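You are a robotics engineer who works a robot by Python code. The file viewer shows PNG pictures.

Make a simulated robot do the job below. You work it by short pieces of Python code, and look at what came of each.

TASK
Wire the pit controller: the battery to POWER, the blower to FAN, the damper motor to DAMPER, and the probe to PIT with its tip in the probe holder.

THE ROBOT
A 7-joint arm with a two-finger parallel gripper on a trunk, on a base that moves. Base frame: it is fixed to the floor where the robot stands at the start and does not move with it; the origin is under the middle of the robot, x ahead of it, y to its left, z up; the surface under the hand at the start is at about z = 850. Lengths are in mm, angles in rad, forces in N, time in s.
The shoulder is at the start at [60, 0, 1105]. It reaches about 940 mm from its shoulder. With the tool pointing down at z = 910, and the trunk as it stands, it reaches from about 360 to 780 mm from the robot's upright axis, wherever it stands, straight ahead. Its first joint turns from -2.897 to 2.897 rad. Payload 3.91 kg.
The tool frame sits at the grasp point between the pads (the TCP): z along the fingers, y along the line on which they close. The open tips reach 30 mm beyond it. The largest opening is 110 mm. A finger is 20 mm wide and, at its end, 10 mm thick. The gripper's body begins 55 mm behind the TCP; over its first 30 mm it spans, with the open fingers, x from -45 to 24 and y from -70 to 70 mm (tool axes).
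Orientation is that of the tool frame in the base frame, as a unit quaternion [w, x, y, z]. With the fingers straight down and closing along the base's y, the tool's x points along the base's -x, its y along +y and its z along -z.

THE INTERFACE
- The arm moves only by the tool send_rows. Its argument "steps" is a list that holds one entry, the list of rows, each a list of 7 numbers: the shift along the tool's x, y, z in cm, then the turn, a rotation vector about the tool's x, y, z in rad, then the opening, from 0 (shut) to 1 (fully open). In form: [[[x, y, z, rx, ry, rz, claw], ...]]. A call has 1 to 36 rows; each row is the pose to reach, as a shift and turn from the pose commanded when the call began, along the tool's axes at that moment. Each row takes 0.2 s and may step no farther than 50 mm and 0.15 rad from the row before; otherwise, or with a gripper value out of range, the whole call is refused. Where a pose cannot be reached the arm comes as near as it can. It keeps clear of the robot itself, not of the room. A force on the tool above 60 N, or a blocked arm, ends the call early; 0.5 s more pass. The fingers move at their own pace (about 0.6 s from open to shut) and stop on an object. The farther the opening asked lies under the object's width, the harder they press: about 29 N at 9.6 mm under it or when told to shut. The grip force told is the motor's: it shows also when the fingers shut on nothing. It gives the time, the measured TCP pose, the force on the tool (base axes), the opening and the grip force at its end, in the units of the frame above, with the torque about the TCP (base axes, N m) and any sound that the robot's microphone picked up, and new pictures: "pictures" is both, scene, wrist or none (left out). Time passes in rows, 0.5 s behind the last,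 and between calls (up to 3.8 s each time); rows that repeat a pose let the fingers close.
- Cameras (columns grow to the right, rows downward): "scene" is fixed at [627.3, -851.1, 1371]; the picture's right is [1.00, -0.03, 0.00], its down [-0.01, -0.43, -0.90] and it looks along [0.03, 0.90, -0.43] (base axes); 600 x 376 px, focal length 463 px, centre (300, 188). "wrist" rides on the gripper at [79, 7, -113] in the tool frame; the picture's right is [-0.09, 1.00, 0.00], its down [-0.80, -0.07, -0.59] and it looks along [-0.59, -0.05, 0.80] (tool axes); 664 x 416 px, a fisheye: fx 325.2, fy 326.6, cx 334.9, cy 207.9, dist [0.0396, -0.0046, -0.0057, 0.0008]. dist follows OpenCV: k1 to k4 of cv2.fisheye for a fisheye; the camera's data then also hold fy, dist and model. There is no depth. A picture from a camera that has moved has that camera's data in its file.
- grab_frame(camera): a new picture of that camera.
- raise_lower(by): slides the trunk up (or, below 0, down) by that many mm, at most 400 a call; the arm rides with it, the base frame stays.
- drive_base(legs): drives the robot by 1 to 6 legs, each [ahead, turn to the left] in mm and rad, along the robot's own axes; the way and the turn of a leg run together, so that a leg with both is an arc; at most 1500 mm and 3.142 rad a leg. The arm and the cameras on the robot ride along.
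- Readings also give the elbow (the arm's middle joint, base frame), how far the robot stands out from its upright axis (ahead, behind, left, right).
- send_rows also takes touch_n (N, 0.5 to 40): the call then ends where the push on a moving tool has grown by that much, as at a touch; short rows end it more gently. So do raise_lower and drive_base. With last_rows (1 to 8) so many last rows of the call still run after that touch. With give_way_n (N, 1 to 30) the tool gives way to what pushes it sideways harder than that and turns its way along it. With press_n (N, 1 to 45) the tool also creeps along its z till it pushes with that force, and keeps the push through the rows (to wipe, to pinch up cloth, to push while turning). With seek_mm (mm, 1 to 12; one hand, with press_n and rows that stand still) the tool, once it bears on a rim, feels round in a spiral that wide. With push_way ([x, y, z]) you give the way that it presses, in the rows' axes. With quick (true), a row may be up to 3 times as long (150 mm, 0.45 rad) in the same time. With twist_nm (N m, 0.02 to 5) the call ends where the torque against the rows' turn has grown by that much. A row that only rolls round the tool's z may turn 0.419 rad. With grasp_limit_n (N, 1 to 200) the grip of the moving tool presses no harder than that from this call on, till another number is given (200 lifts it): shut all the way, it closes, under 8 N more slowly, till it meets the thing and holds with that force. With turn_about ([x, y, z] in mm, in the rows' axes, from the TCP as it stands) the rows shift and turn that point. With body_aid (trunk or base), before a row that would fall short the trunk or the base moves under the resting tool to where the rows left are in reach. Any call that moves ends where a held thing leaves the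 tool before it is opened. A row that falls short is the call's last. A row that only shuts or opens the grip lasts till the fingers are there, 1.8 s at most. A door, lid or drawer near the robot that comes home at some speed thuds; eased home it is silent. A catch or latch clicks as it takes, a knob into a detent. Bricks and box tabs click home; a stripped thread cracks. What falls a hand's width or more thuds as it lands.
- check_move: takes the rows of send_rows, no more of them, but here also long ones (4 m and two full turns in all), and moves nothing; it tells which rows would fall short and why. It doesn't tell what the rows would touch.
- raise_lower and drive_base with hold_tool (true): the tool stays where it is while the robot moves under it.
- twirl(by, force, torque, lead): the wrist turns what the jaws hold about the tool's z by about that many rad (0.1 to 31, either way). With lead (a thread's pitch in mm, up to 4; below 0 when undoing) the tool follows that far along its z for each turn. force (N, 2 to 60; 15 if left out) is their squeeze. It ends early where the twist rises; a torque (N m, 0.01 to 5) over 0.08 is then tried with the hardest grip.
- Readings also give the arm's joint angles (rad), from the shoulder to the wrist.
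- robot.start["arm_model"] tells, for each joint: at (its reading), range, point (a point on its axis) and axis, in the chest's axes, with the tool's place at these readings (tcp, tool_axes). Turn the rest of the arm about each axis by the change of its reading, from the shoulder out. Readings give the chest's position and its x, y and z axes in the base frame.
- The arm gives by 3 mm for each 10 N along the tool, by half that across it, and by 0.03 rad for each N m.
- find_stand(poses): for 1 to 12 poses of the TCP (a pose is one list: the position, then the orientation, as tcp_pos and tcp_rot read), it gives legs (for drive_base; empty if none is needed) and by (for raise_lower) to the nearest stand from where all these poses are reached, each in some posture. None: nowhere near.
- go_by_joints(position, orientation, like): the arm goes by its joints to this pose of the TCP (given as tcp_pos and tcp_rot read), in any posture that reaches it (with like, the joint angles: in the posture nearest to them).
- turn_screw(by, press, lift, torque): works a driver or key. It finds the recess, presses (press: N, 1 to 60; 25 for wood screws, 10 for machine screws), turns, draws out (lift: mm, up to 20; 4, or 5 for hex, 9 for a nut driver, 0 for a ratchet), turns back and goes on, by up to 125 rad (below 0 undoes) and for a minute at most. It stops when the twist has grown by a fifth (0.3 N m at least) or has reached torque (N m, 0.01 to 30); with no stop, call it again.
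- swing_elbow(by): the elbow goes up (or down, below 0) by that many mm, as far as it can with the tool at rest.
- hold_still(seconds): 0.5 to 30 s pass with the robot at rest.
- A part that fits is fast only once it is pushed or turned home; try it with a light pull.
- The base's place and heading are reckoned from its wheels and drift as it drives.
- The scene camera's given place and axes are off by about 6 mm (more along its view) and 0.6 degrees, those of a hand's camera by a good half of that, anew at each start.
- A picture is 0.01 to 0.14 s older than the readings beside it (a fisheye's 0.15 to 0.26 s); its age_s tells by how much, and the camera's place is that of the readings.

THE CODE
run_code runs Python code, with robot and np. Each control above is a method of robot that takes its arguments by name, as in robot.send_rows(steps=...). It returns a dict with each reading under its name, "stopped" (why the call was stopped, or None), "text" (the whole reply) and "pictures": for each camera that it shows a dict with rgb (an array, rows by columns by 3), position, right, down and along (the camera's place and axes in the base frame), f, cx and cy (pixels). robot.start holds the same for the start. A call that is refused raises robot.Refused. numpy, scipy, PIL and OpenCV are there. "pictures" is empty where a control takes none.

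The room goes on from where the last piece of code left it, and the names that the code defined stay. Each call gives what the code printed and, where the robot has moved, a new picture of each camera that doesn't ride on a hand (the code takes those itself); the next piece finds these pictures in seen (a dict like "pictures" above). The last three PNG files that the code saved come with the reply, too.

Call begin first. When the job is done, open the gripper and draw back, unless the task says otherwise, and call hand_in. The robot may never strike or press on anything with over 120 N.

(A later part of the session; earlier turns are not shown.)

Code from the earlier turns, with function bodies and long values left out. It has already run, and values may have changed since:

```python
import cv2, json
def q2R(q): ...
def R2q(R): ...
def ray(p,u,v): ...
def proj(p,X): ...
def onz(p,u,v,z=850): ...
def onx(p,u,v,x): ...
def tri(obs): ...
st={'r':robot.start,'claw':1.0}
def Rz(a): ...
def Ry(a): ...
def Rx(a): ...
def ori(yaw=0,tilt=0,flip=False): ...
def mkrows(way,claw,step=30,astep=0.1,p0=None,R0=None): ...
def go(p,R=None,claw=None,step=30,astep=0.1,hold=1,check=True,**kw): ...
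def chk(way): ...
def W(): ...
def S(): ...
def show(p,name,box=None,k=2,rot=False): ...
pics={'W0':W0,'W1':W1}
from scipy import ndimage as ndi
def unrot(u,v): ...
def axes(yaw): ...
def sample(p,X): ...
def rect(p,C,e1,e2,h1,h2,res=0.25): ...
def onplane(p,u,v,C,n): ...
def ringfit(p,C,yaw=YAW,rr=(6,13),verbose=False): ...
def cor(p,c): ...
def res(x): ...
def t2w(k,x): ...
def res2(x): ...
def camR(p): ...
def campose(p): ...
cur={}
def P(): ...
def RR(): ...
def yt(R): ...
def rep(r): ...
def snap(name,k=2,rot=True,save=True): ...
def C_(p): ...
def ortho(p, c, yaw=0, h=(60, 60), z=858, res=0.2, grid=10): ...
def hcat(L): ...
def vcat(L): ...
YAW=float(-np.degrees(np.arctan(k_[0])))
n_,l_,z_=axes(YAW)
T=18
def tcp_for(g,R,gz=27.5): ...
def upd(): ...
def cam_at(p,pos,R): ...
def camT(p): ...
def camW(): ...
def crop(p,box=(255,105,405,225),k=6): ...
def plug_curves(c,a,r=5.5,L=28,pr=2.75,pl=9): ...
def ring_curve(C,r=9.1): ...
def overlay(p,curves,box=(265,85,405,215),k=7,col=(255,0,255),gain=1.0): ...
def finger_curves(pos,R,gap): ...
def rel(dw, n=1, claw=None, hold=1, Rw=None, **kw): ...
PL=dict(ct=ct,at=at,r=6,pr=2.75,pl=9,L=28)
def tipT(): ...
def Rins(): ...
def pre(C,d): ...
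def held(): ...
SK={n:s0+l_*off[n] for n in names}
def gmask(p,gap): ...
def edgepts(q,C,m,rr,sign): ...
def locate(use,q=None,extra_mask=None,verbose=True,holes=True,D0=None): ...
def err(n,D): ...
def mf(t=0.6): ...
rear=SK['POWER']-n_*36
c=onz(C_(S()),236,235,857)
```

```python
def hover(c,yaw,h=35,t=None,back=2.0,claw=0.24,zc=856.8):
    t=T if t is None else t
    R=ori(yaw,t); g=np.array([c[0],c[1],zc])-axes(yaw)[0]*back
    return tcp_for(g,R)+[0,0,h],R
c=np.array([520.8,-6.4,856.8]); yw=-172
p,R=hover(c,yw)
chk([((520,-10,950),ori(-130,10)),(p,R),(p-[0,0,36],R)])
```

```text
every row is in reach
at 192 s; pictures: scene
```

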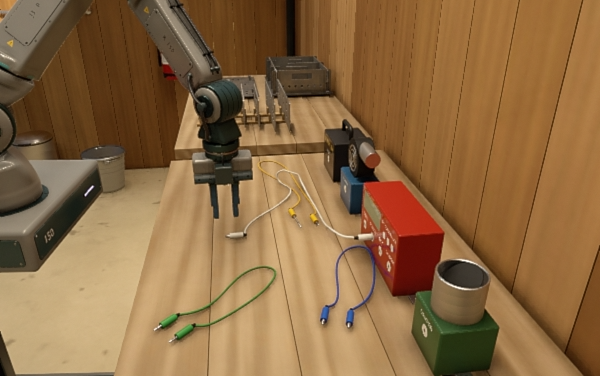

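```python
from scipy.optimize import minimize
def sil(q,c,a,r,L):
    cv=plug_curves(c,a,r=r,L=L); uv=proj(q,np.vstack(cv[:2])).astype(np.float32)
    h=cv2.convexHull(uv)[:,0].astype(float); h=np.vstack([h,h[:1]])
    s=np.r_[0,np.cumsum(np.linalg.norm(np.diff(h,axis=0),axis=1))]; t=np.linspace(0,s[-1],160,endpoint=False)
    pts=np.stack([np.interp(t,s,h[:,0]),np.interp(t,s,h[:,1])],1)
    tg=np.roll(pts,-1,0)-np.roll(pts,1,0); tg/=np.linalg.norm(tg,axis=1)[:,None]; nr=np.stack([tg[:,1],-tg[:,0]],1)
    if np.mean(np.sum(nr*(pts-pts.mean(0)),1))<0: nr=-nr
    return pts,nr
def feat(rgb,col):
    x=rgb.astype(float)+8; r,g,b=x[...,0],x[...,1],x[...,2]
    if col=='white': return np.clip(np.log(b/r),-1.0,-0.1)*2+0.3*np.log(g)
    if col=='blue': return np.clip(np.log(b/r),-0.5,0.7)
    if col=='green': return np.clip(np.log(g/r),-0.2,0.6)
    if col=='yellow': return np.clip(np.log(g/b),0.4,1.6)
def fitplug(q,c,yaw,col,r=6,L=28,zc=856.8,gap=None):
    F=ndi.gaussian_filter(feat(q['rgb'],col),0.7); m=gmask(q,st['r']['finger_gap'] if gap is None else gap)
    def at(p): return ndi.map_coordinates(F,[p[:,1],p[:,0]],order=1,mode='nearest')
    def cost(x,d):
        pts,nr=sil(q,(x[0],x[1],zc),axes(x[2])[0],r,L); ok=m[np.clip(pts[:,1],0,415).astype(int),np.clip(pts[:,0],0,663).astype(int)]==0
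        return -np.sum((at(pts-d*nr)-at(pts+d*nr))*ok)/len(pts)
    x=np.array([c[0],c[1],yaw],float)
    for d,s in((3,2),(1.2,0.7)):
        x=minimize(cost,x,args=(d,),method='Nelder-Mead',options=dict(initial_simplex=np.vstack([x,x+np.diag([s,s,2*s])]),xatol=0.02,fatol=1e-5)).x
    return np.array([x[0],x[1],zc]),x[2]
def viewplug(q,c,yaw,extra=[],**kw):
    uv=proj(q,c).astype(int)
    return overlay(q,plug_curves(c,axes(yaw)[0],**kw)+extra,box=(uv[0]-55,uv[1]-50,uv[0]+55,uv[1]+50),k=6)
c0,y0=fitplug(C_(pics['w3']),c,yw,'white',gap=27.5); print(c0,y0)
go((520,-10,950),ori(-130,10))
p,R=hover(c0,y0); go(p,R,claw=0.24); snap('h3',save=False); print(st['r']['joint angles'])
c1,y1=fitplug(camW(),c0,y0,'white'); print(c1,y1)
hcat([viewplug(C_(pics['w3']),c0,y0,r=6),viewplug(camW(),c1,y1,r=6)]).save('a.png')
```

```text
[520.72  -6.12 856.8 ] -171.34882547507516
t 194.3 pos [519.7  -9.2 950.1] ytr [-129.8    9.6   -0.3] F [-0.1, -0.1, 0.0] M [0.01, -0.02, 0.01] gap 27.5 gf 0.0  
t 196.3 pos [530.8  -5.8 919.2] ytr [-171.1   18.1    0.4] F [-0.7, 1.2, -0.7] M [0.0, -0.01, -0.05] gap 26.1 gf 0.0  
[-0.688, 1.051, -1.033, 1.717, 0.789, 1.241, 2.36]
[517.93  -4.18 856.8 ] -171.67081353464445
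at 197 s; pictures: scene, a.png
```

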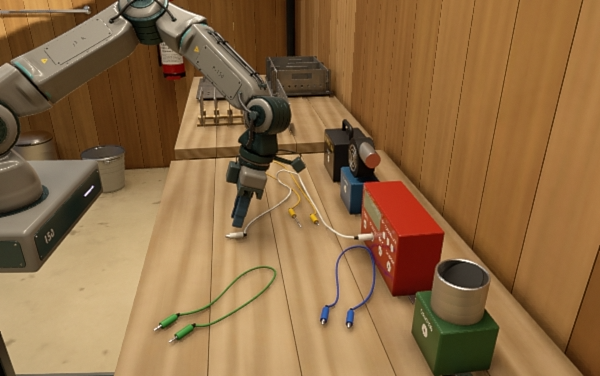

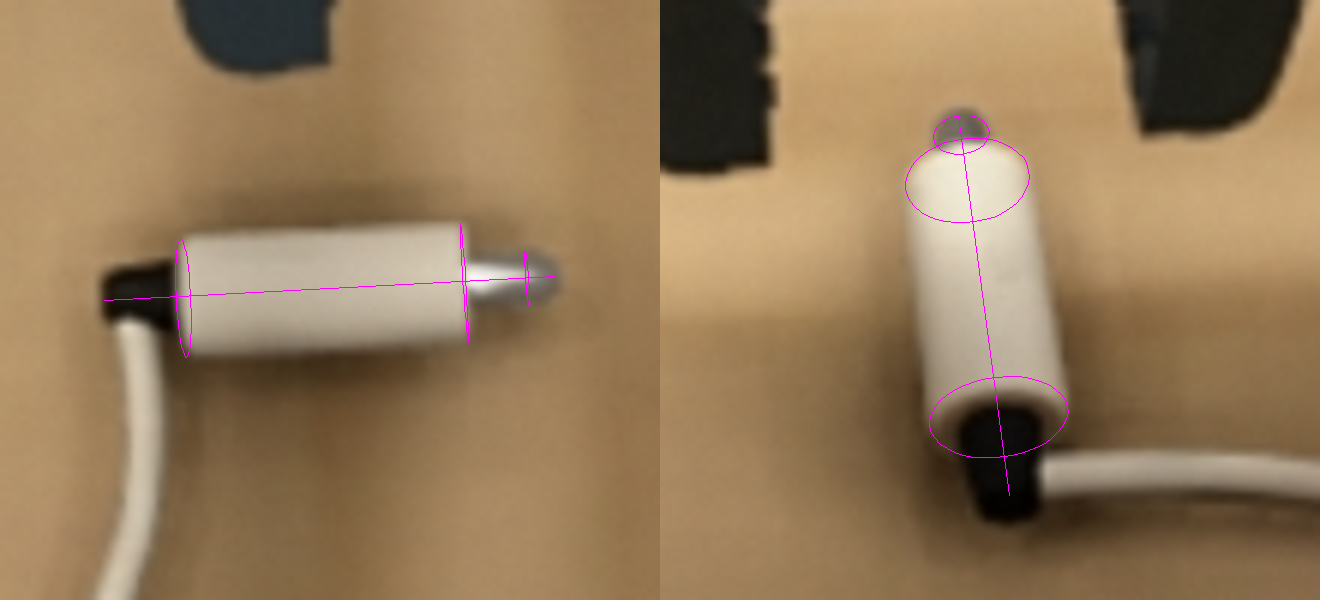

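```python
def descend(c,yaw,col,r=6,back=2.0,t=None):
    p,R=hover(c,yaw,h=6,back=back,t=t,zc=856.8); go(p,R,step=10)
    rel([0,0,-12],n=18,hold=0,touch_n=3)
    low=(P()+RR()@[10,0,30])[2]
    snap('tmp',save=False); low=(P()+RR()@[10,0,30])[2]
    c2,y2=fitplug(camW(),c,yaw,col,r=r,zc=low+0.6+r)
    ct=RR().T@(c2-P()); at=RR().T@axes(y2)[0]
    print('low',round(low,1),'plug',c2,y2,'in tool',ct,at)
    return c2,y2,ct,at
c2,y2,ct,at=descend((c1*2+c0)/3,y1,'white')
viewplug(camW(),c2,y2,r=6).save('a.png')
```

```text
t 198.2 pos [529.1  -3.  886.8] ytr [-171.8   17.9   -0.2] F [0.1, -0.2, 0.5] M [0.0, 0.01, 0.04] gap 26.1 gf 0.0  
t 201.2 pos [529.9  -3.1 881.6] ytr [-171.9   17.8   -0.1] F [0.3, 0.8, 0.6] M [-0.01, 0.03, -0.01] gap 26.0 gf 0.1 STOP stopped in row 13: the force on the tool changed by as much as was asked; the commanded pose now lies on the row's line, as far along as the tool got ["stopped in row 13: the force on the tool changed by as much as was asked; the commanded pose now lies on the row's line, as far along as the tool got"]
low 850.0 plug [519.38  -4.51 856.55] -172.02026170016939 in tool [-2.47  0.01 27.08] [-0.95 -0.    0.31]
at 202 s; pictures: scene, a.png
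```

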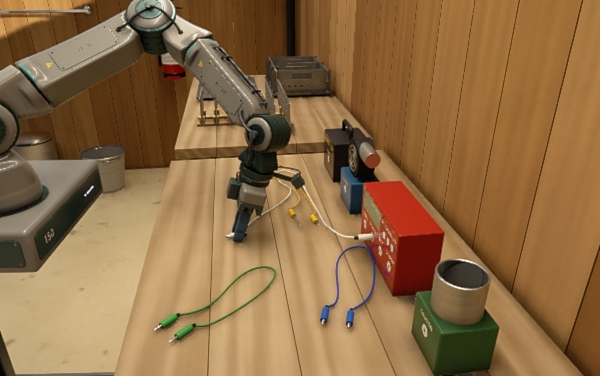

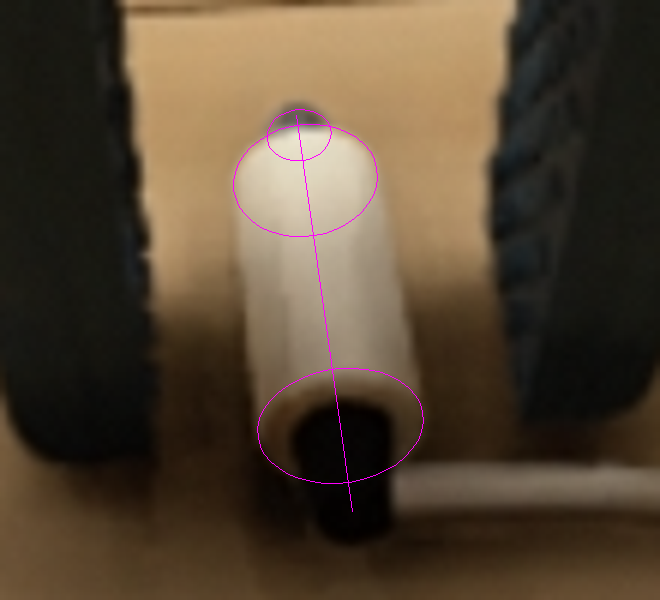

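```python
def grip(ct,at,r,pr,pl,L=28):
    global PL
    rel([0,0,0.4],n=1,hold=0)
    rel([0,0,0],n=1,claw=0.0,hold=4)
    ct=ct.copy();at=at.copy();ct[1]=0;at[1]=0;at/=np.linalg.norm(at)
    PL=dict(ct=ct,at=at,r=r,pr=pr,pl=pl,L=L)
    snap('g1',save=False); I1=overlay(camT(cur['w']),held(),box=(285,115,385,215))
    rel([0,0,40],n=5); snap('g2',save=False); I2=overlay(camT(cur['w']),held(),box=(285,115,385,215))
    hcat([I1,I2]).save('a.png')
grip(ct,at,6,2.75,9.5)
go((520,0,1050),ori(-90,T),step=15,astep=0.08)
go((500,0,1200),ori(0,30),step=15,astep=0.08)
chk([((440,-50,1420),ori(0,60))])
```

```text
t 202.0 pos [529.9  -3.1 881.6] ytr [-171.9   17.8   -0.2] F [0.1, 1.7, 0.6] M [0.03, -0.01, 0.0] gap 25.8 gf 0.1  
t 203.4 pos [529.6  -3.6 881.5] ytr [-171.9   17.8   -0.1] F [0.0, -0.4, 0.7] M [0.0, 0.0, -0.04] gap 10.3 gf 28.8  ['mean force: [0.14, -0.15, -0.07]']
t 205.3 pos [529.6  -3.2 922.4] ytr [-171.9   17.9   -0.2] F [0.4, -1.0, -0.1] M [0.0, 0.01, -0.01] gap 10.3 gf 28.6  
t 209.9 pos [ 520.1   -0.4 1049.7] ytr [-90.2  18.    0.1] F [-0.5, 0.2, -0.1] M [0.0, 0.02, -0.01] gap 10.3 gf 28.9  
t 214.5 pos [ 500.8    0.7 1198.7] ytr [ 0.1 30.1  0. ] F [0.3, 0.3, -1.3] M [0.03, 0.04, 0.0] gap 10.3 gf 28.8  
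every row is in reach
at 215 s; pictures: scene, a.png
```

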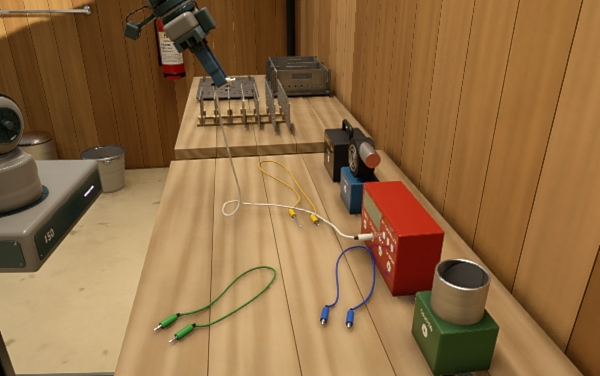

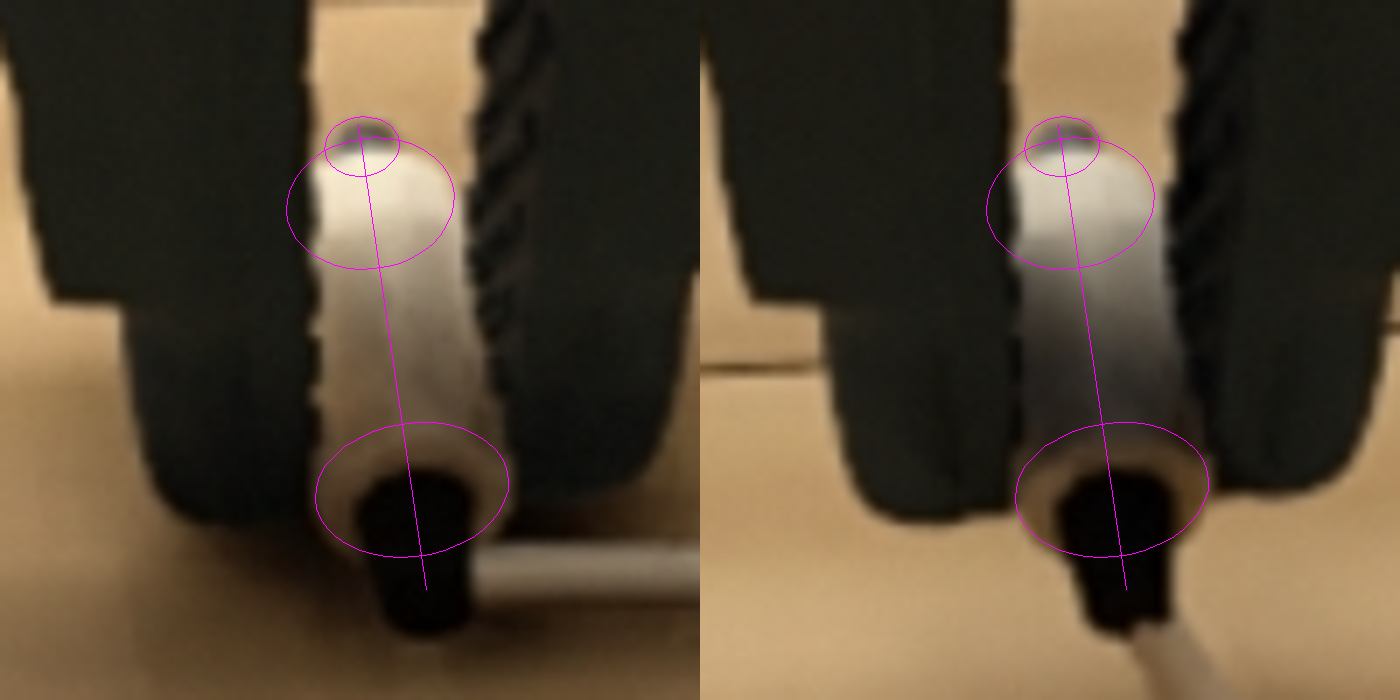

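```python
upT=np.array([-np.sin(np.radians(T)),0,-np.cos(np.radians(T))])
PL['ct']=np.array([-2.4,0,27.29])+PL['at']*(0.5-0.8-1.9)+upT*0.7
go((440,-60,1400),ori(0,60),step=12,astep=0.06)
show(S(),'s.png',box=(100,0,460,300),k=3)
snap('tmp',save=False); overlay(camT(cur['w']),held(),box=(285,115,385,215),gain=1.3).save('a.png')
```

```text
t 219.4 pos [ 438.4  -59.3 1401.7] ytr [ 0.3 59.9 -0.2] F [0.7, 0.1, 0.0] M [-0.04, -0.03, 0.03] gap 10.3 gf 28.8
at 222 s; pictures: scene, s.png, a.png
```

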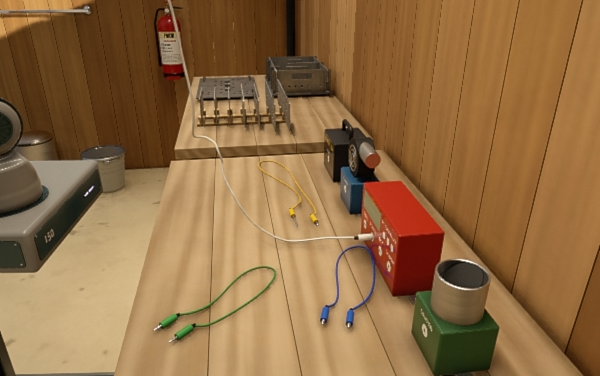

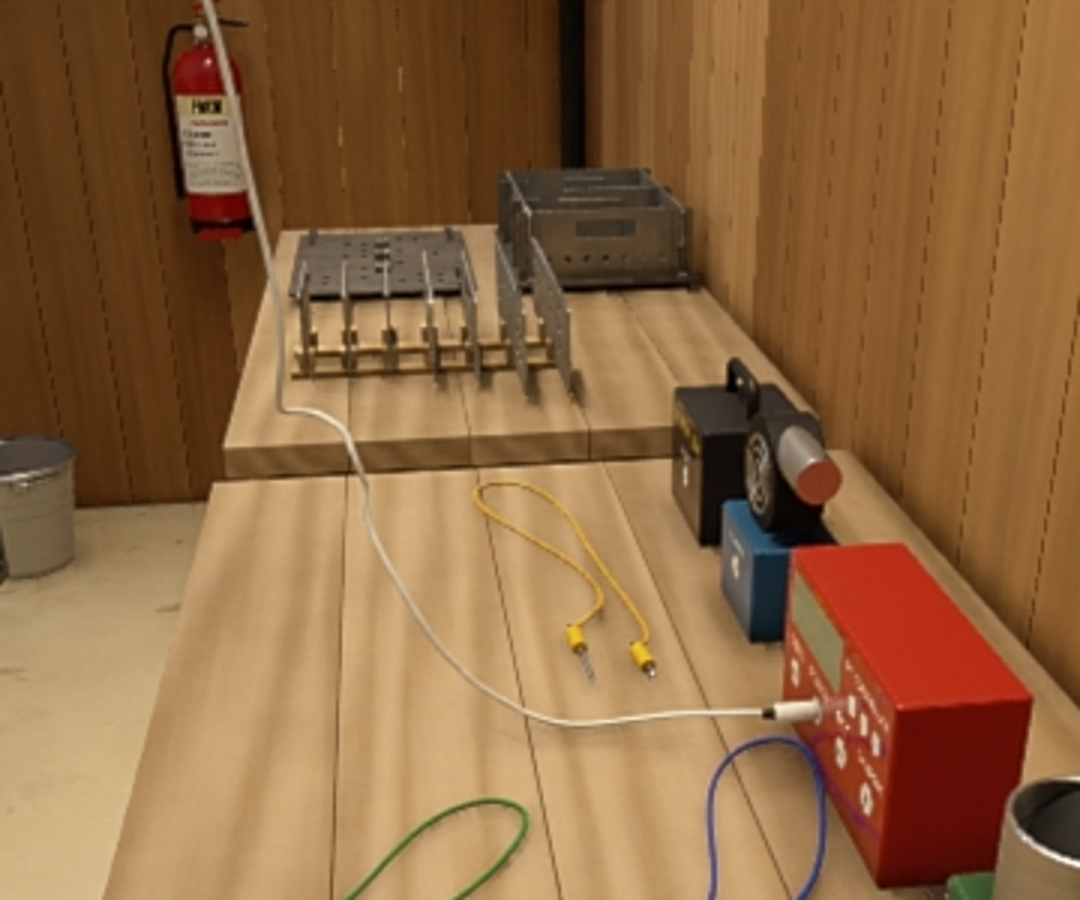

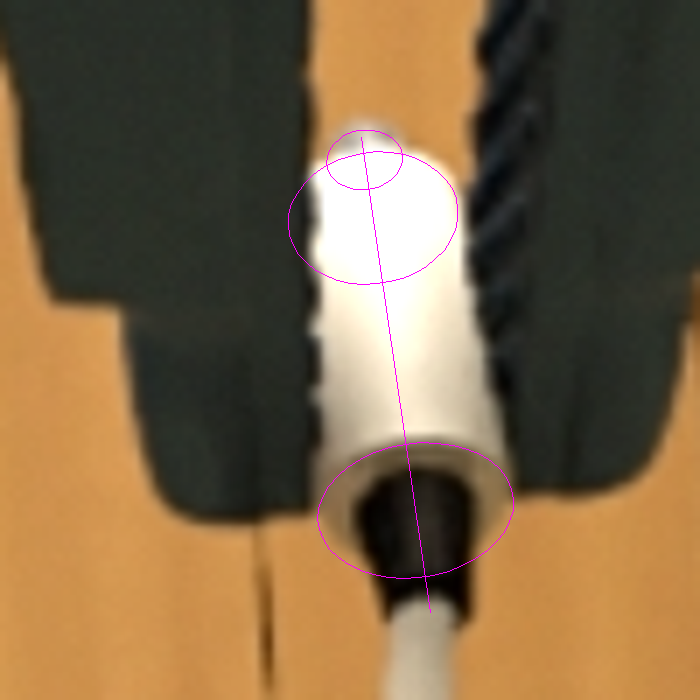

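```python
go((410,30,1230),ori(0,40),step=14,astep=0.06)
go((420,200,1080),ori(YAW,T),step=14,astep=0.06)
go((520,300,990),ori(YAW,T),step=14)
p,R=pre(SK['battery'],60); go(p+[0,0,15],R,step=14)
p,R=pre(SK['battery'],22); go(p,R,step=10); snap('i3')
D=locate(['battery','blower']); e=err('battery',D)
D=locate(['battery']); e=err('battery',D)
def ov(ns,D,name='a.png',gain=1.3): overlay(camW(),[P()+cv@RR().T for cv in held()]+[ring_curve(SK[n]+D) for n in ns],box=(250,115,430,250),k=6,gain=gain).save(name)
ov(['battery'],D)
```

```text
t 224.9 pos [ 411.6   28.9 1230.2] ytr [-0.2 39.8  0.2] F [0.2, -0.8, -0.1] M [-0.03, -0.02, -0.01] gap 10.3 gf 28.8  
t 228.7 pos [ 421.1  202.2 1079.5] ytr [ 6.8 18.2  0. ] F [0.4, 0.0, -0.1] M [-0.01, 0.02, -0.02] gap 10.3 gf 28.8  
t 232.1 pos [521.1 297.8 989.4] ytr [ 6.8 18.3  0. ] F [-0.4, -0.5, -1.4] M [-0.01, 0.04, 0.02] gap 10.3 gf 29.0  
t 234.7 pos [651.5 320.7 935.3] ytr [ 6.7 17.5 -0.1] F [0.2, 0.2, 0.7] M [0.02, -0.01, -0.02] gap 10.3 gf 29.0  
t 236.1 pos [688.5 324.2 919.9] ytr [ 6.8 17.6 -0.1] F [0.3, -0.5, 0.0] M [-0.02, 0.0, -0.01] gap 10.3 gf 29.0  
D(n,l,z) [-0.82 -0.15 -0.06] dr 0.0 rms 0.2 [('battery', 45, 0, 9.11), ('battery', 45, 1, 3.21), ('blower', 90, 0, 9.11), ('blower', 90, 1, 3.23)]
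socket - tip (n,l,z): [22.69  0.24  0.81] axis err deg (l,z) [-0.   -0.24]
D(n,l,z) [-1.05 -0.11  0.01] dr 0.0 rms 0.15 [('battery', 45, 0, 9.12), ('battery', 45, 1, 3.29)]
socket - tip (n,l,z): [22.46  0.28  0.88] axis err deg (l,z) [-0.   -0.24]
at 237 s; pictures: scene, i3.png, a.png
```

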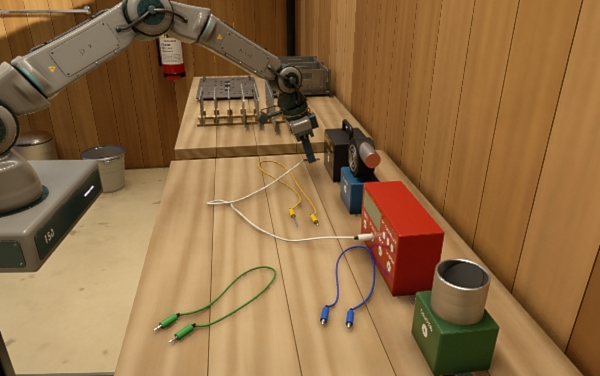

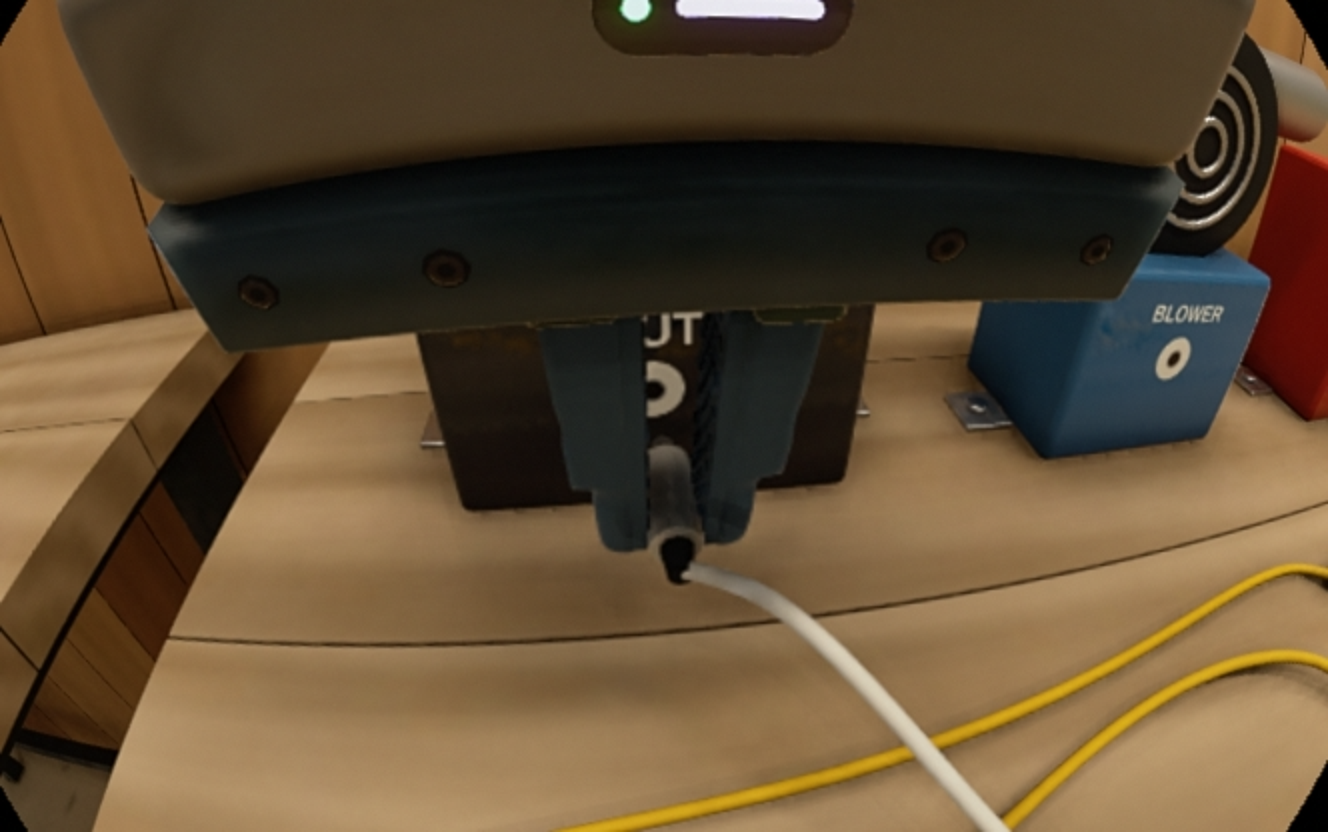

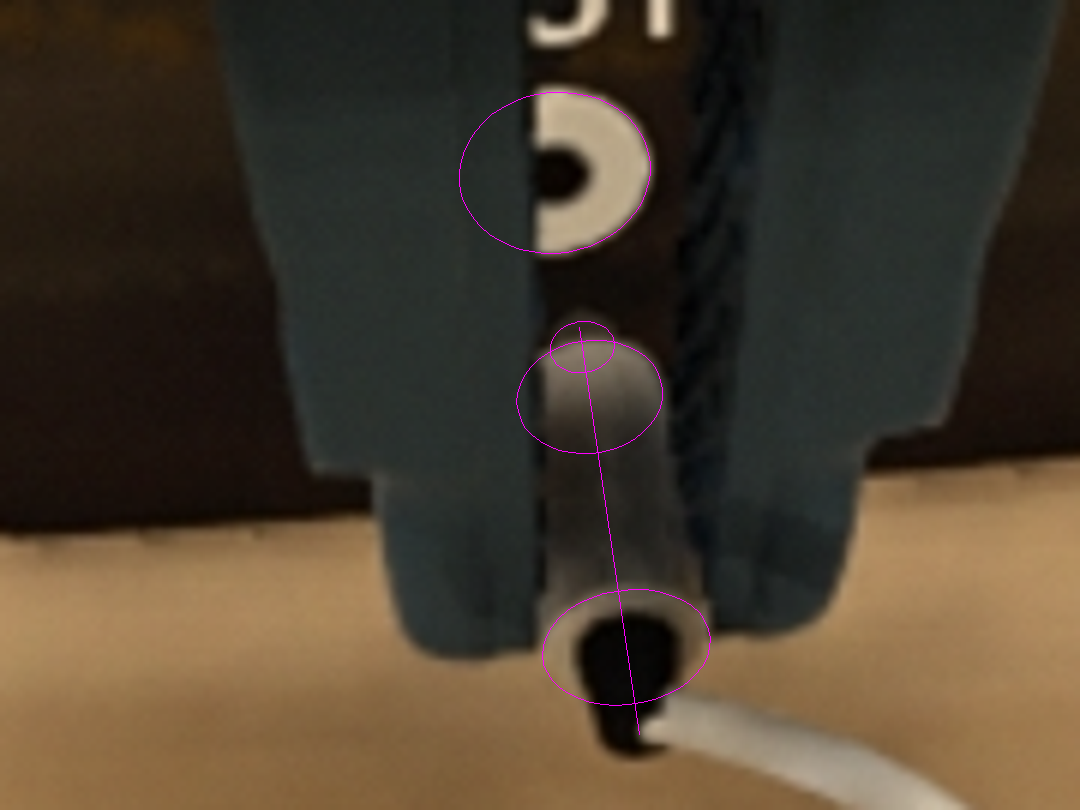

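```python
def approach(n,use,d=9):
    D=locate(use); e=err(n,D)
    rel(e-n_*d,n=4); snap('tmp',save=False)
    D=locate(use); e=err(n,D)
    return D,e
def enter(n,use,e,extra=6,tn=6):
    rel(e-n_*(e@n_)+n_*((e@n_)-4),n=2)
    L=4+PL['pl']+1 if PL['pl']<20 else 4+12
    rel(n_*L,n=int(L*1.5),hold=0,touch_n=tn)
    mf(); D=locate(use,holes=False); e=err(n,D); return D,e
D,e=approach('battery',['battery','blower'])
D,e=enter('battery',['battery','blower'],e)
ov(['battery'],D,gain=1.6)
```

```text
D(n,l,z) [-0.82 -0.15 -0.06] dr 0.0 rms 0.2 [('battery', 45, 0, 9.11), ('battery', 45, 1, 3.21), ('blower', 90, 0, 9.11), ('blower', 90, 1, 3.23)]
socket - tip (n,l,z): [22.69  0.24  0.81] axis err deg (l,z) [-0.   -0.24]
t 237.8 pos [702.4 325.7 921.5] ytr [ 6.7 17.5 -0.1] F [0.6, -0.4, 0.2] M [-0.03, 0.01, 0.0] gap 10.3 gf 29.0  
D(n,l,z) [-0.41 -0.4   0.04] dr 0.01 rms 0.2 [('battery', 21, 0, 9.21), ('battery', 51, 1, 3.32), ('blower', 90, 0, 9.1), ('blower', 90, 1, 3.3)]
socket - tip (n,l,z): [ 8.87  0.28 -0.5 ] axis err deg (l,z) [-0.05 -0.29]
t 238.9 pos [707.1 326.6 921.5] ytr [ 6.7 17.6 -0.1] F [0.4, -0.4, -0.6] M [-0.01, -0.03, 0.0] gap 10.3 gf 28.4  
t 242.6 pos [714.5 328.  920.3] ytr [ 6.8 17.6 -0. ] F [-1.5, 1.5, 0.4] M [0.01, 0.01, 0.01] gap 10.3 gf 28.7 STOP stopped in row 16: the force on the tool changed by as much as was asked; the commanded pose now lies on the row's line, as far along as the tool got ["stopped in row 16: the force on the tool changed by as much as was asked; the commanded pose now lies on the row's line, as far along as the tool got"]
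mean F (n,l,z) [-1.04  0.39 -0.22] M [0.02, 0.0, 0.02] []
D(n,l,z) [-0.54  0.11 -0.4 ] dr 0.01 rms 0.14 [('battery', 13, 0, 9.2), ('blower', 90, 0, 9.11)]
socket - tip (n,l,z): [-3.7  -0.01  0.33] axis err deg (l,z) [-0.03 -0.29]
at 243 s; pictures: scene, a.png
```

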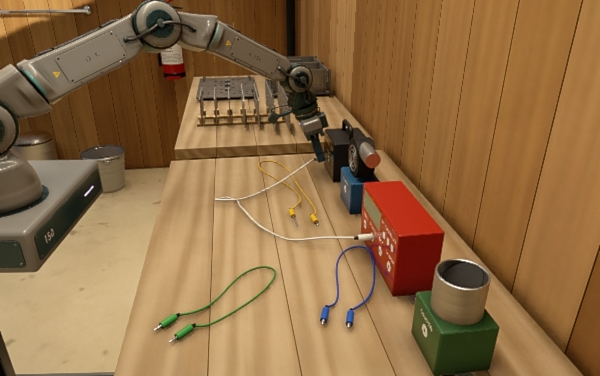

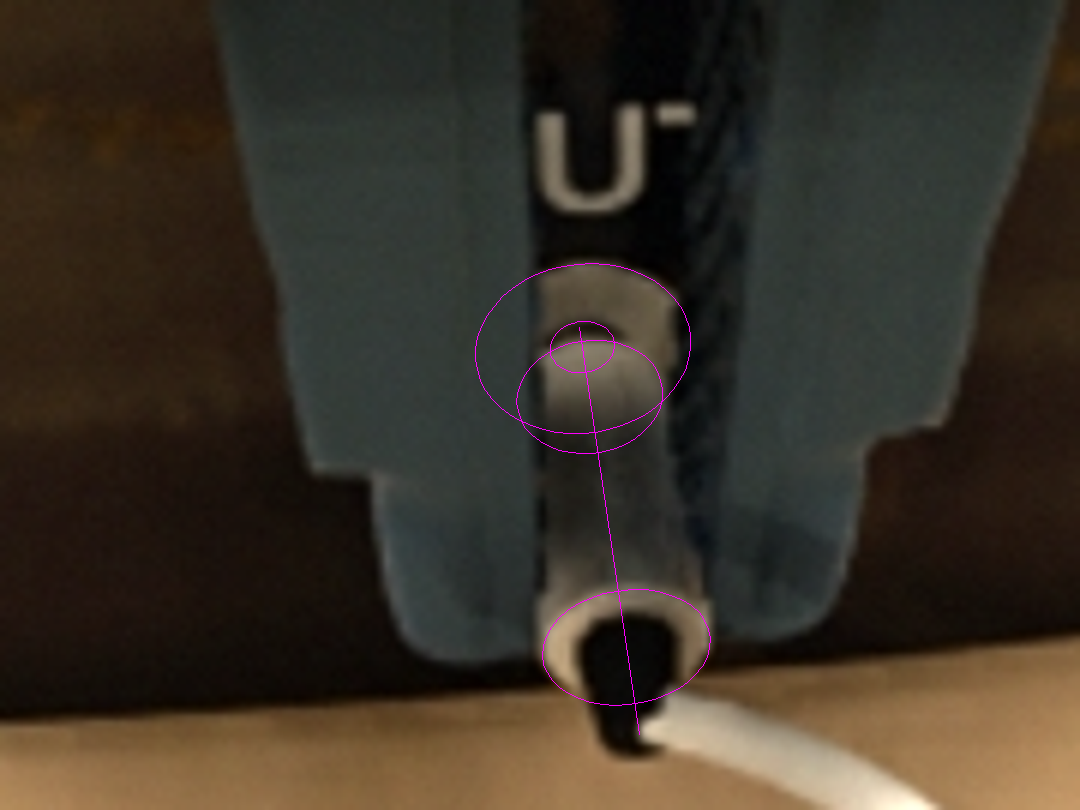

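```python
def push(n,use,L,tn=18):
    rel(n_*L,n=int(L*1.7),hold=0,touch_n=tn)
    F=mf(); D=locate(use,holes=False); e=err(n,D); return F,D,e
F,D,e=push('battery',['blower'],12.5)
ov(['battery'],D,gain=1.6)
```

```text
t 247.7 pos [720.9 328.7 921.9] ytr [ 6.8 16.7 -0.2] F [-16.2, -3.6, 0.5] M [-0.11, 0.41, -0.01] gap 10.3 gf 29.2  ['heard: snap']
mean F (n,l,z) [-16.24  -0.83   1.09] M [-0.09, 0.32, -0.04] []
D(n,l,z) [-0.18  0.36  0.76] dr 0.01 rms 0.14 [('blower', 90, 0, 9.1)]
socket - tip (n,l,z): [-9.42  0.27  0.38] axis err deg (l,z) [ 0.04 -1.19]
at 248 s; pictures: scene, a.png
```

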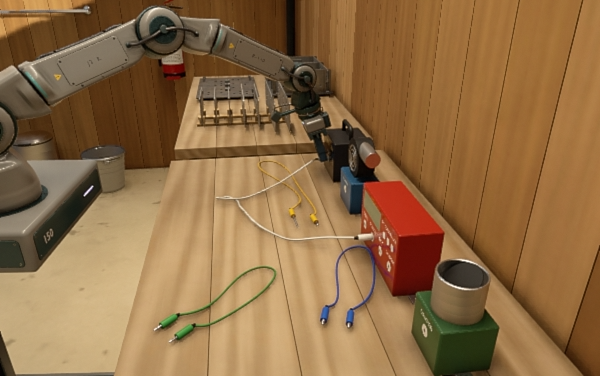

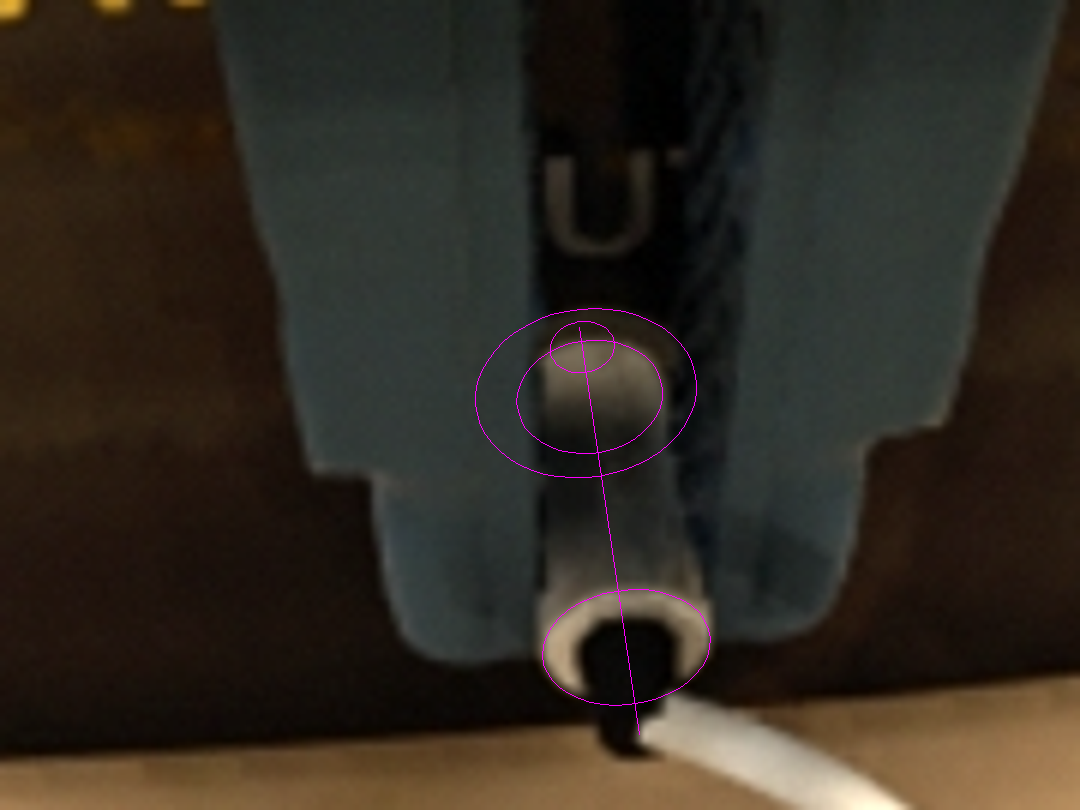

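```python
def release(n,use,F,pull=2.5,claw=0.22):
    back=-(F@n_)/2.4
    rel(-n_*back-z_*0.8,n=5); F=mf()
    rel(-n_*((pull-F@n_)/2.4)+z_*np.clip(F[2]/3,-1,1),n=2); F=mf()
    if use: D=locate(use,holes=False); err(n,D)
    rel(n_*max(0,F@n_)/2.4,n=1)
    rel([0,0,0],claw=claw,hold=3)
    rel(-n_*12+z_*35,n=5)
    go(P()-n_*30+z_*20,ori(YAW,25))
release('battery',['blower'],F); snap('o2')
go((660,100,1060),ori(YAW,10),claw=1.0); snap('o3')
```

```text
t 249.5 pos [719.9 329.4 921. ] ytr [ 6.7 17.6 -0. ] F [-1.5, 0.9, 2.6] M [0.04, 0.04, 0.01] gap 10.3 gf 28.7  
mean F (n,l,z) [-1.96  1.35  2.2 ] M [0.03, 0.0, 0.05] []
t 250.8 pos [719.3 328.8 921.5] ytr [ 7.  17.8  0.1] F [1.3, 2.5, -0.2] M [0.11, -0.01, 0.06] gap 10.3 gf 28.8  
mean F (n,l,z) [2.4  2.58 0.35] M [0.07, -0.07, 0.1] []
D(n,l,z) [-0.74  0.18  0.27] dr 0.0 rms 0.14 [('blower', 90, 0, 9.1)]
socket - tip (n,l,z): [-8.76 -0.48 -0.41] axis err deg (l,z) [ 0.2  -0.03]
t 251.9 pos [719.2 328.8 921.5] ytr [ 7.  17.8  0.1] F [1.2, 2.0, 0.2] M [0.07, -0.11, 0.07] gap 10.3 gf 28.6  
t 253.1 pos [720.9 326.4 920.4] ytr [ 6.9 17.8  0.1] F [0.6, 0.9, -0.8] M [-0.01, 0.04, 0.0] gap 24.4 gf 0.1  ['mean force: [0.36, 0.6, -0.07]']
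t 254.5 pos [708.9 326.3 956.5] ytr [ 6.9 17.9  0.1] F [0.5, -0.4, 0.9] M [0.02, 0.02, 0.0] gap 24.4 gf 0.0  
t 255.5 pos [678.  322.8 976.2] ytr [ 6.4 24.8 -0. ] F [-0.8, -0.1, 0.3] M [-0.02, 0.0, -0.01] gap 24.4 gf 0.1  
t 258.2 pos [ 659.7  100.6 1060.6] ytr [ 6.6 10.3 -0.1] F [-0.8, -0.4, 0.6] M [0.0, 0.03, 0.01] gap 109.8 gf 0.0
at 259 s; pictures: scene, o2.png, o3.png
```

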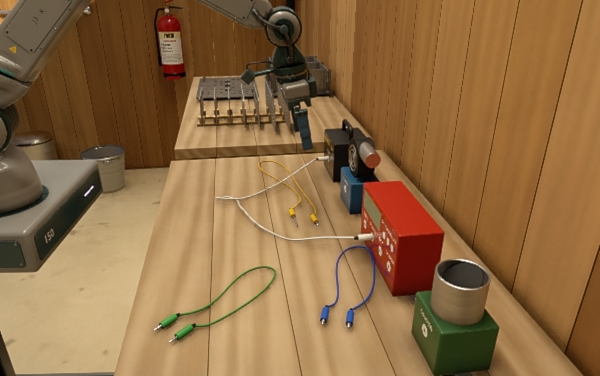

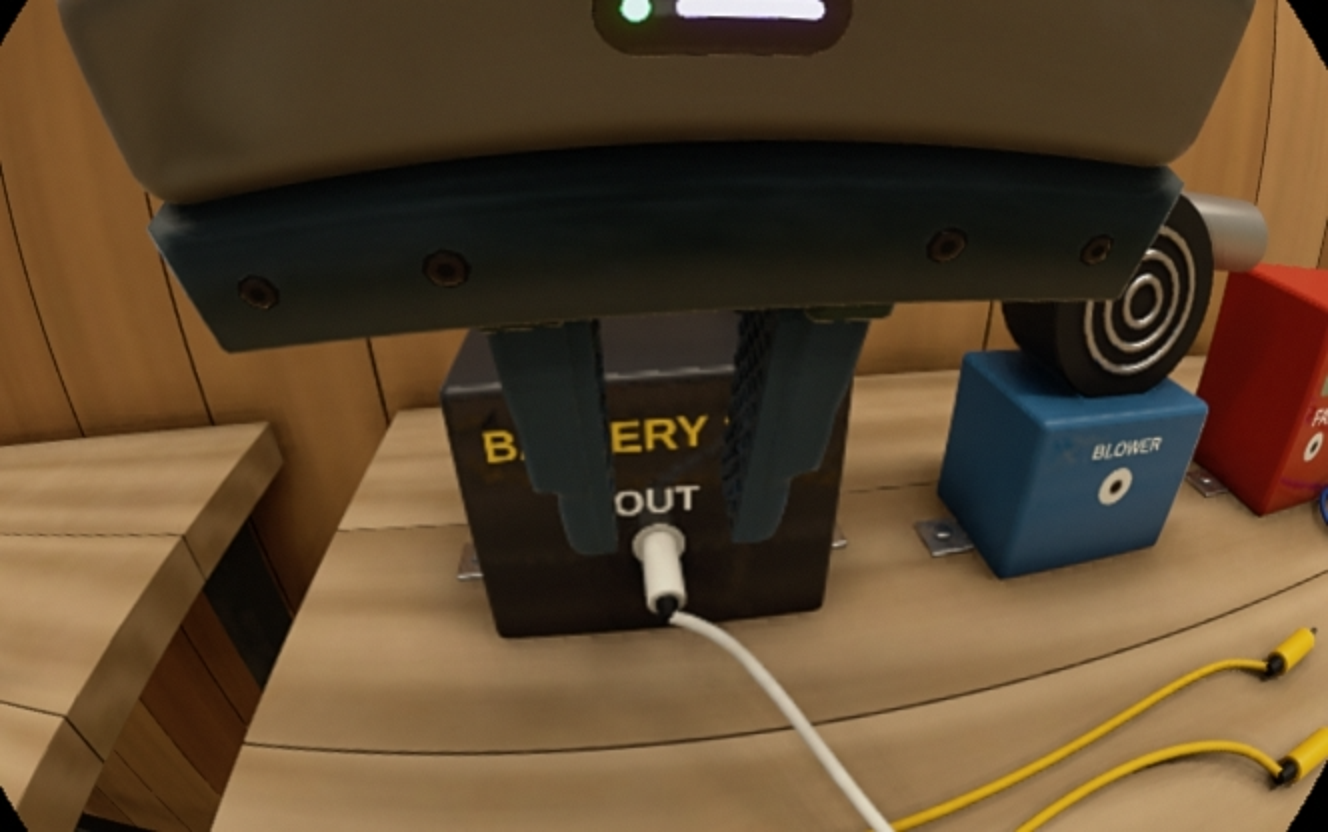

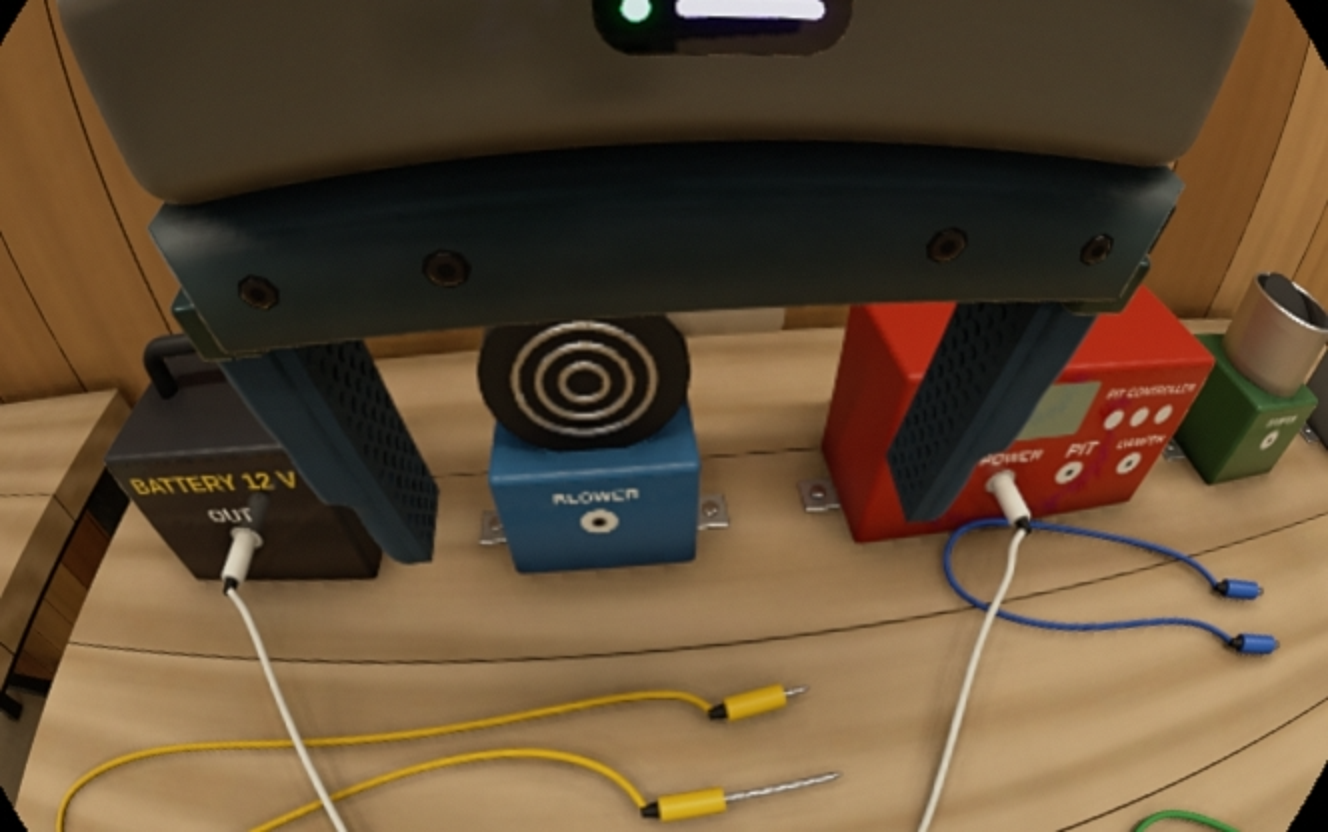

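```python
cb1,yb1=fitplug(C_(pics['pb']),(686.5,-255.7),-102,'blue',gap=110); cb2,yb2=fitplug(C_(pics['pb']),(726,-264.7),-102,'blue',gap=110); print(cb1,yb1,cb2,yb2)
go((620,-150,1060),ori(-40,10),claw=0.24)
p,R=hover(cb1,yb1,h=120); go(p-[30,0,0],R)
p,R=hover(cb1,yb1); chk([(p,R),(p-[0,0,36],R)]); go(p,R,step=15); snap('h4')
c1,y1=fitplug(camW(),cb1,yb1,'blue'); print(c1,y1,st['r']['joint angles'])
viewplug(camW(),c1,y1,r=6).save('a.png')
```

```text
[ 686.76 -255.54  856.8 ] -102.76161488815437 [ 726.59 -264.58  856.8 ] -102.16625361838052
t 261.1 pos [ 621.7 -151.6 1058.8] ytr [-39.8   9.9  -0.3] F [-0.6, 0.0, 0.5] M [-0.04, 0.01, -0.02] gap 26.6 gf 0.0  
t 264.1 pos [ 657.7 -244.6 1003.7] ytr [-102.6   17.8    0.2] F [-0.2, 0.7, -0.1] M [0.01, 0.01, 0.01] gap 26.6 gf 0.1  
every row is in reach
t 266.0 pos [ 688.6 -244.5  918.4] ytr [-103.1   17.8    0.1] F [-0.3, 0.6, 0.1] M [0.0, -0.04, 0.0] gap 26.6 gf 0.0  
[ 685.59 -257.56  856.8 ] -103.05766994984216 [-0.052, 1.169, -0.735, 1.052, 0.41, 1.054, 1.311]
at 267 s; pictures: scene, h4.png, a.png
```

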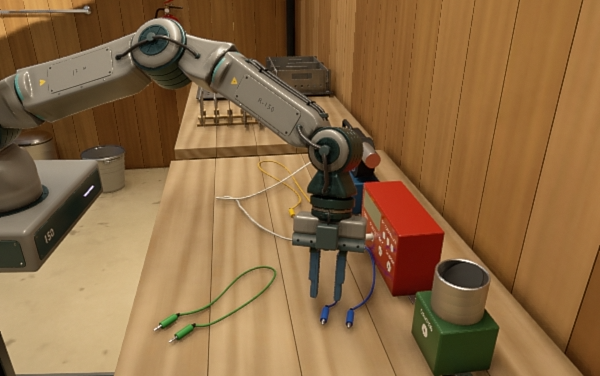

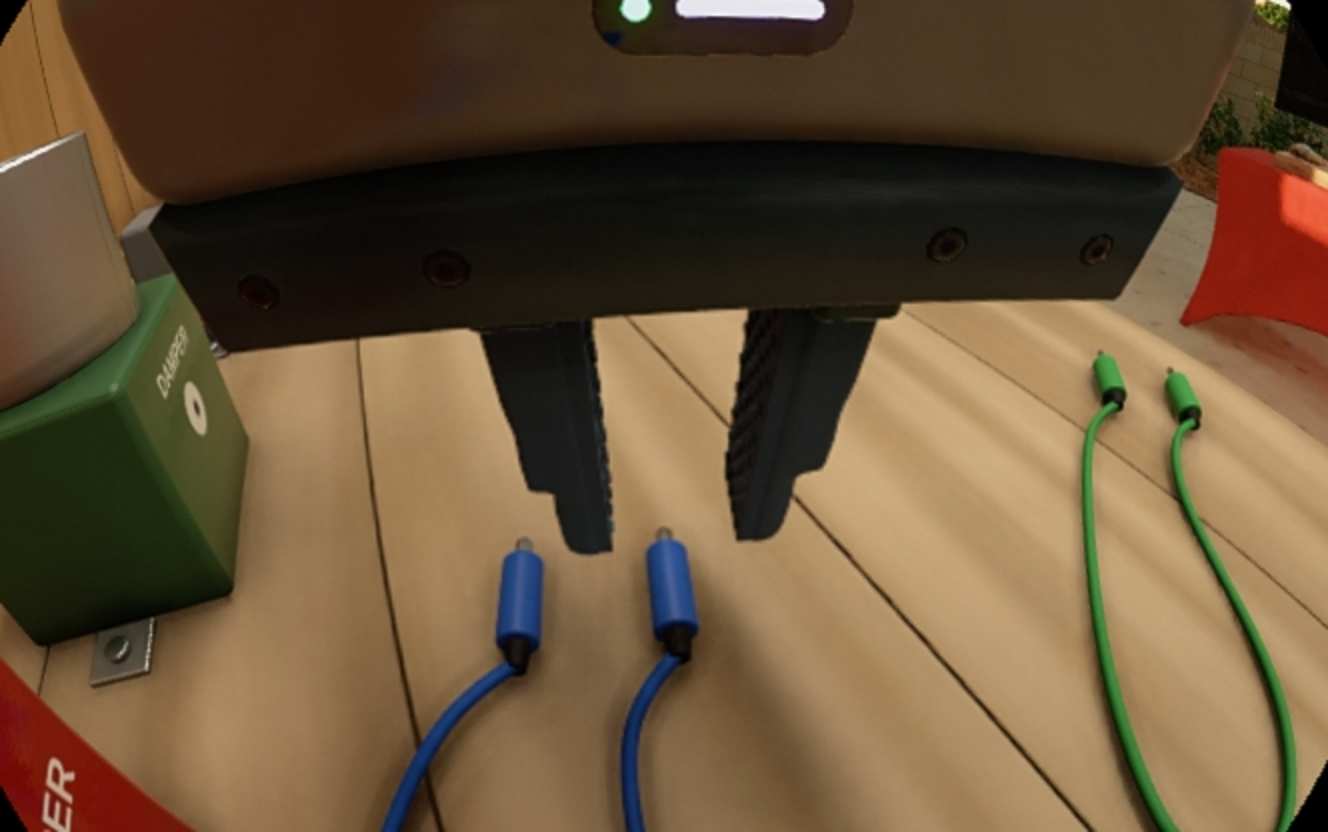

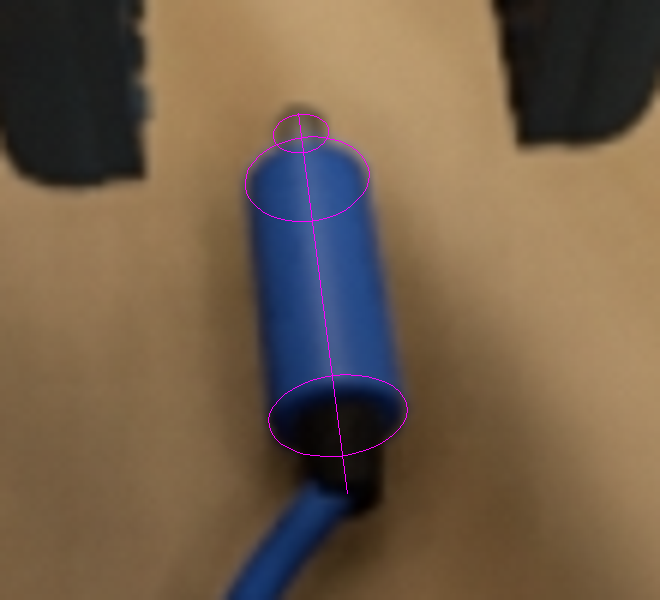

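```python
c2,y2,ct,at=descend(c1,y1,'blue',back=3)
if abs(ct[1])<3 and abs(at[1])<0.06 and -5.5<ct[0]<0: grip(ct,at,6,2.75,9.5)
```

```text
t 267.6 pos [ 689.5 -245.5  887.7] ytr [-103.1   18.5   -0.3] F [0.0, -0.1, -0.2] M [-0.04, 0.02, 0.0] gap 26.6 gf 0.1  
t 270.6 pos [ 689.7 -246.3  882.7] ytr [-103.    18.4   -0.3] F [-0.2, 0.1, 0.3] M [0.03, 0.02, -0.03] gap 26.5 gf 0.1 STOP stopped in row 13: the force on the tool changed by as much as was asked; the commanded pose now lies on the row's line, as far along as the tool got ["stopped in row 13: the force on the tool changed by as much as was asked; the commanded pose now lies on the row's line, as far along as the tool got"]
low 851.1 plug [ 687.05 -256.97  857.71] -103.1436618822236 in tool [-2.55 -0.13 27.23] [-0.95 -0.    0.32]
t 271.4 pos [ 689.8 -246.3  882.7] ytr [-103.    18.4   -0.3] F [-0.1, 0.5, -0.1] M [0.03, -0.01, 0.0] gap 26.5 gf 0.1  
t 272.8 pos [ 689.9 -246.2  882.7] ytr [-103.    18.4   -0.3] F [-0.7, 0.6, 0.3] M [0.0, -0.02, 0.03] gap 10.4 gf 29.3  ['mean force: [0.09, 0.1, 0.19]']
t 274.8 pos [ 689.3 -246.4  922.9] ytr [-103.1   18.4   -0.3] F [0.4, -0.2, -0.4] M [-0.02, -0.01, 0.0] gap 10.4 gf 29.3
at 276 s; pictures: scene, a.png
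```

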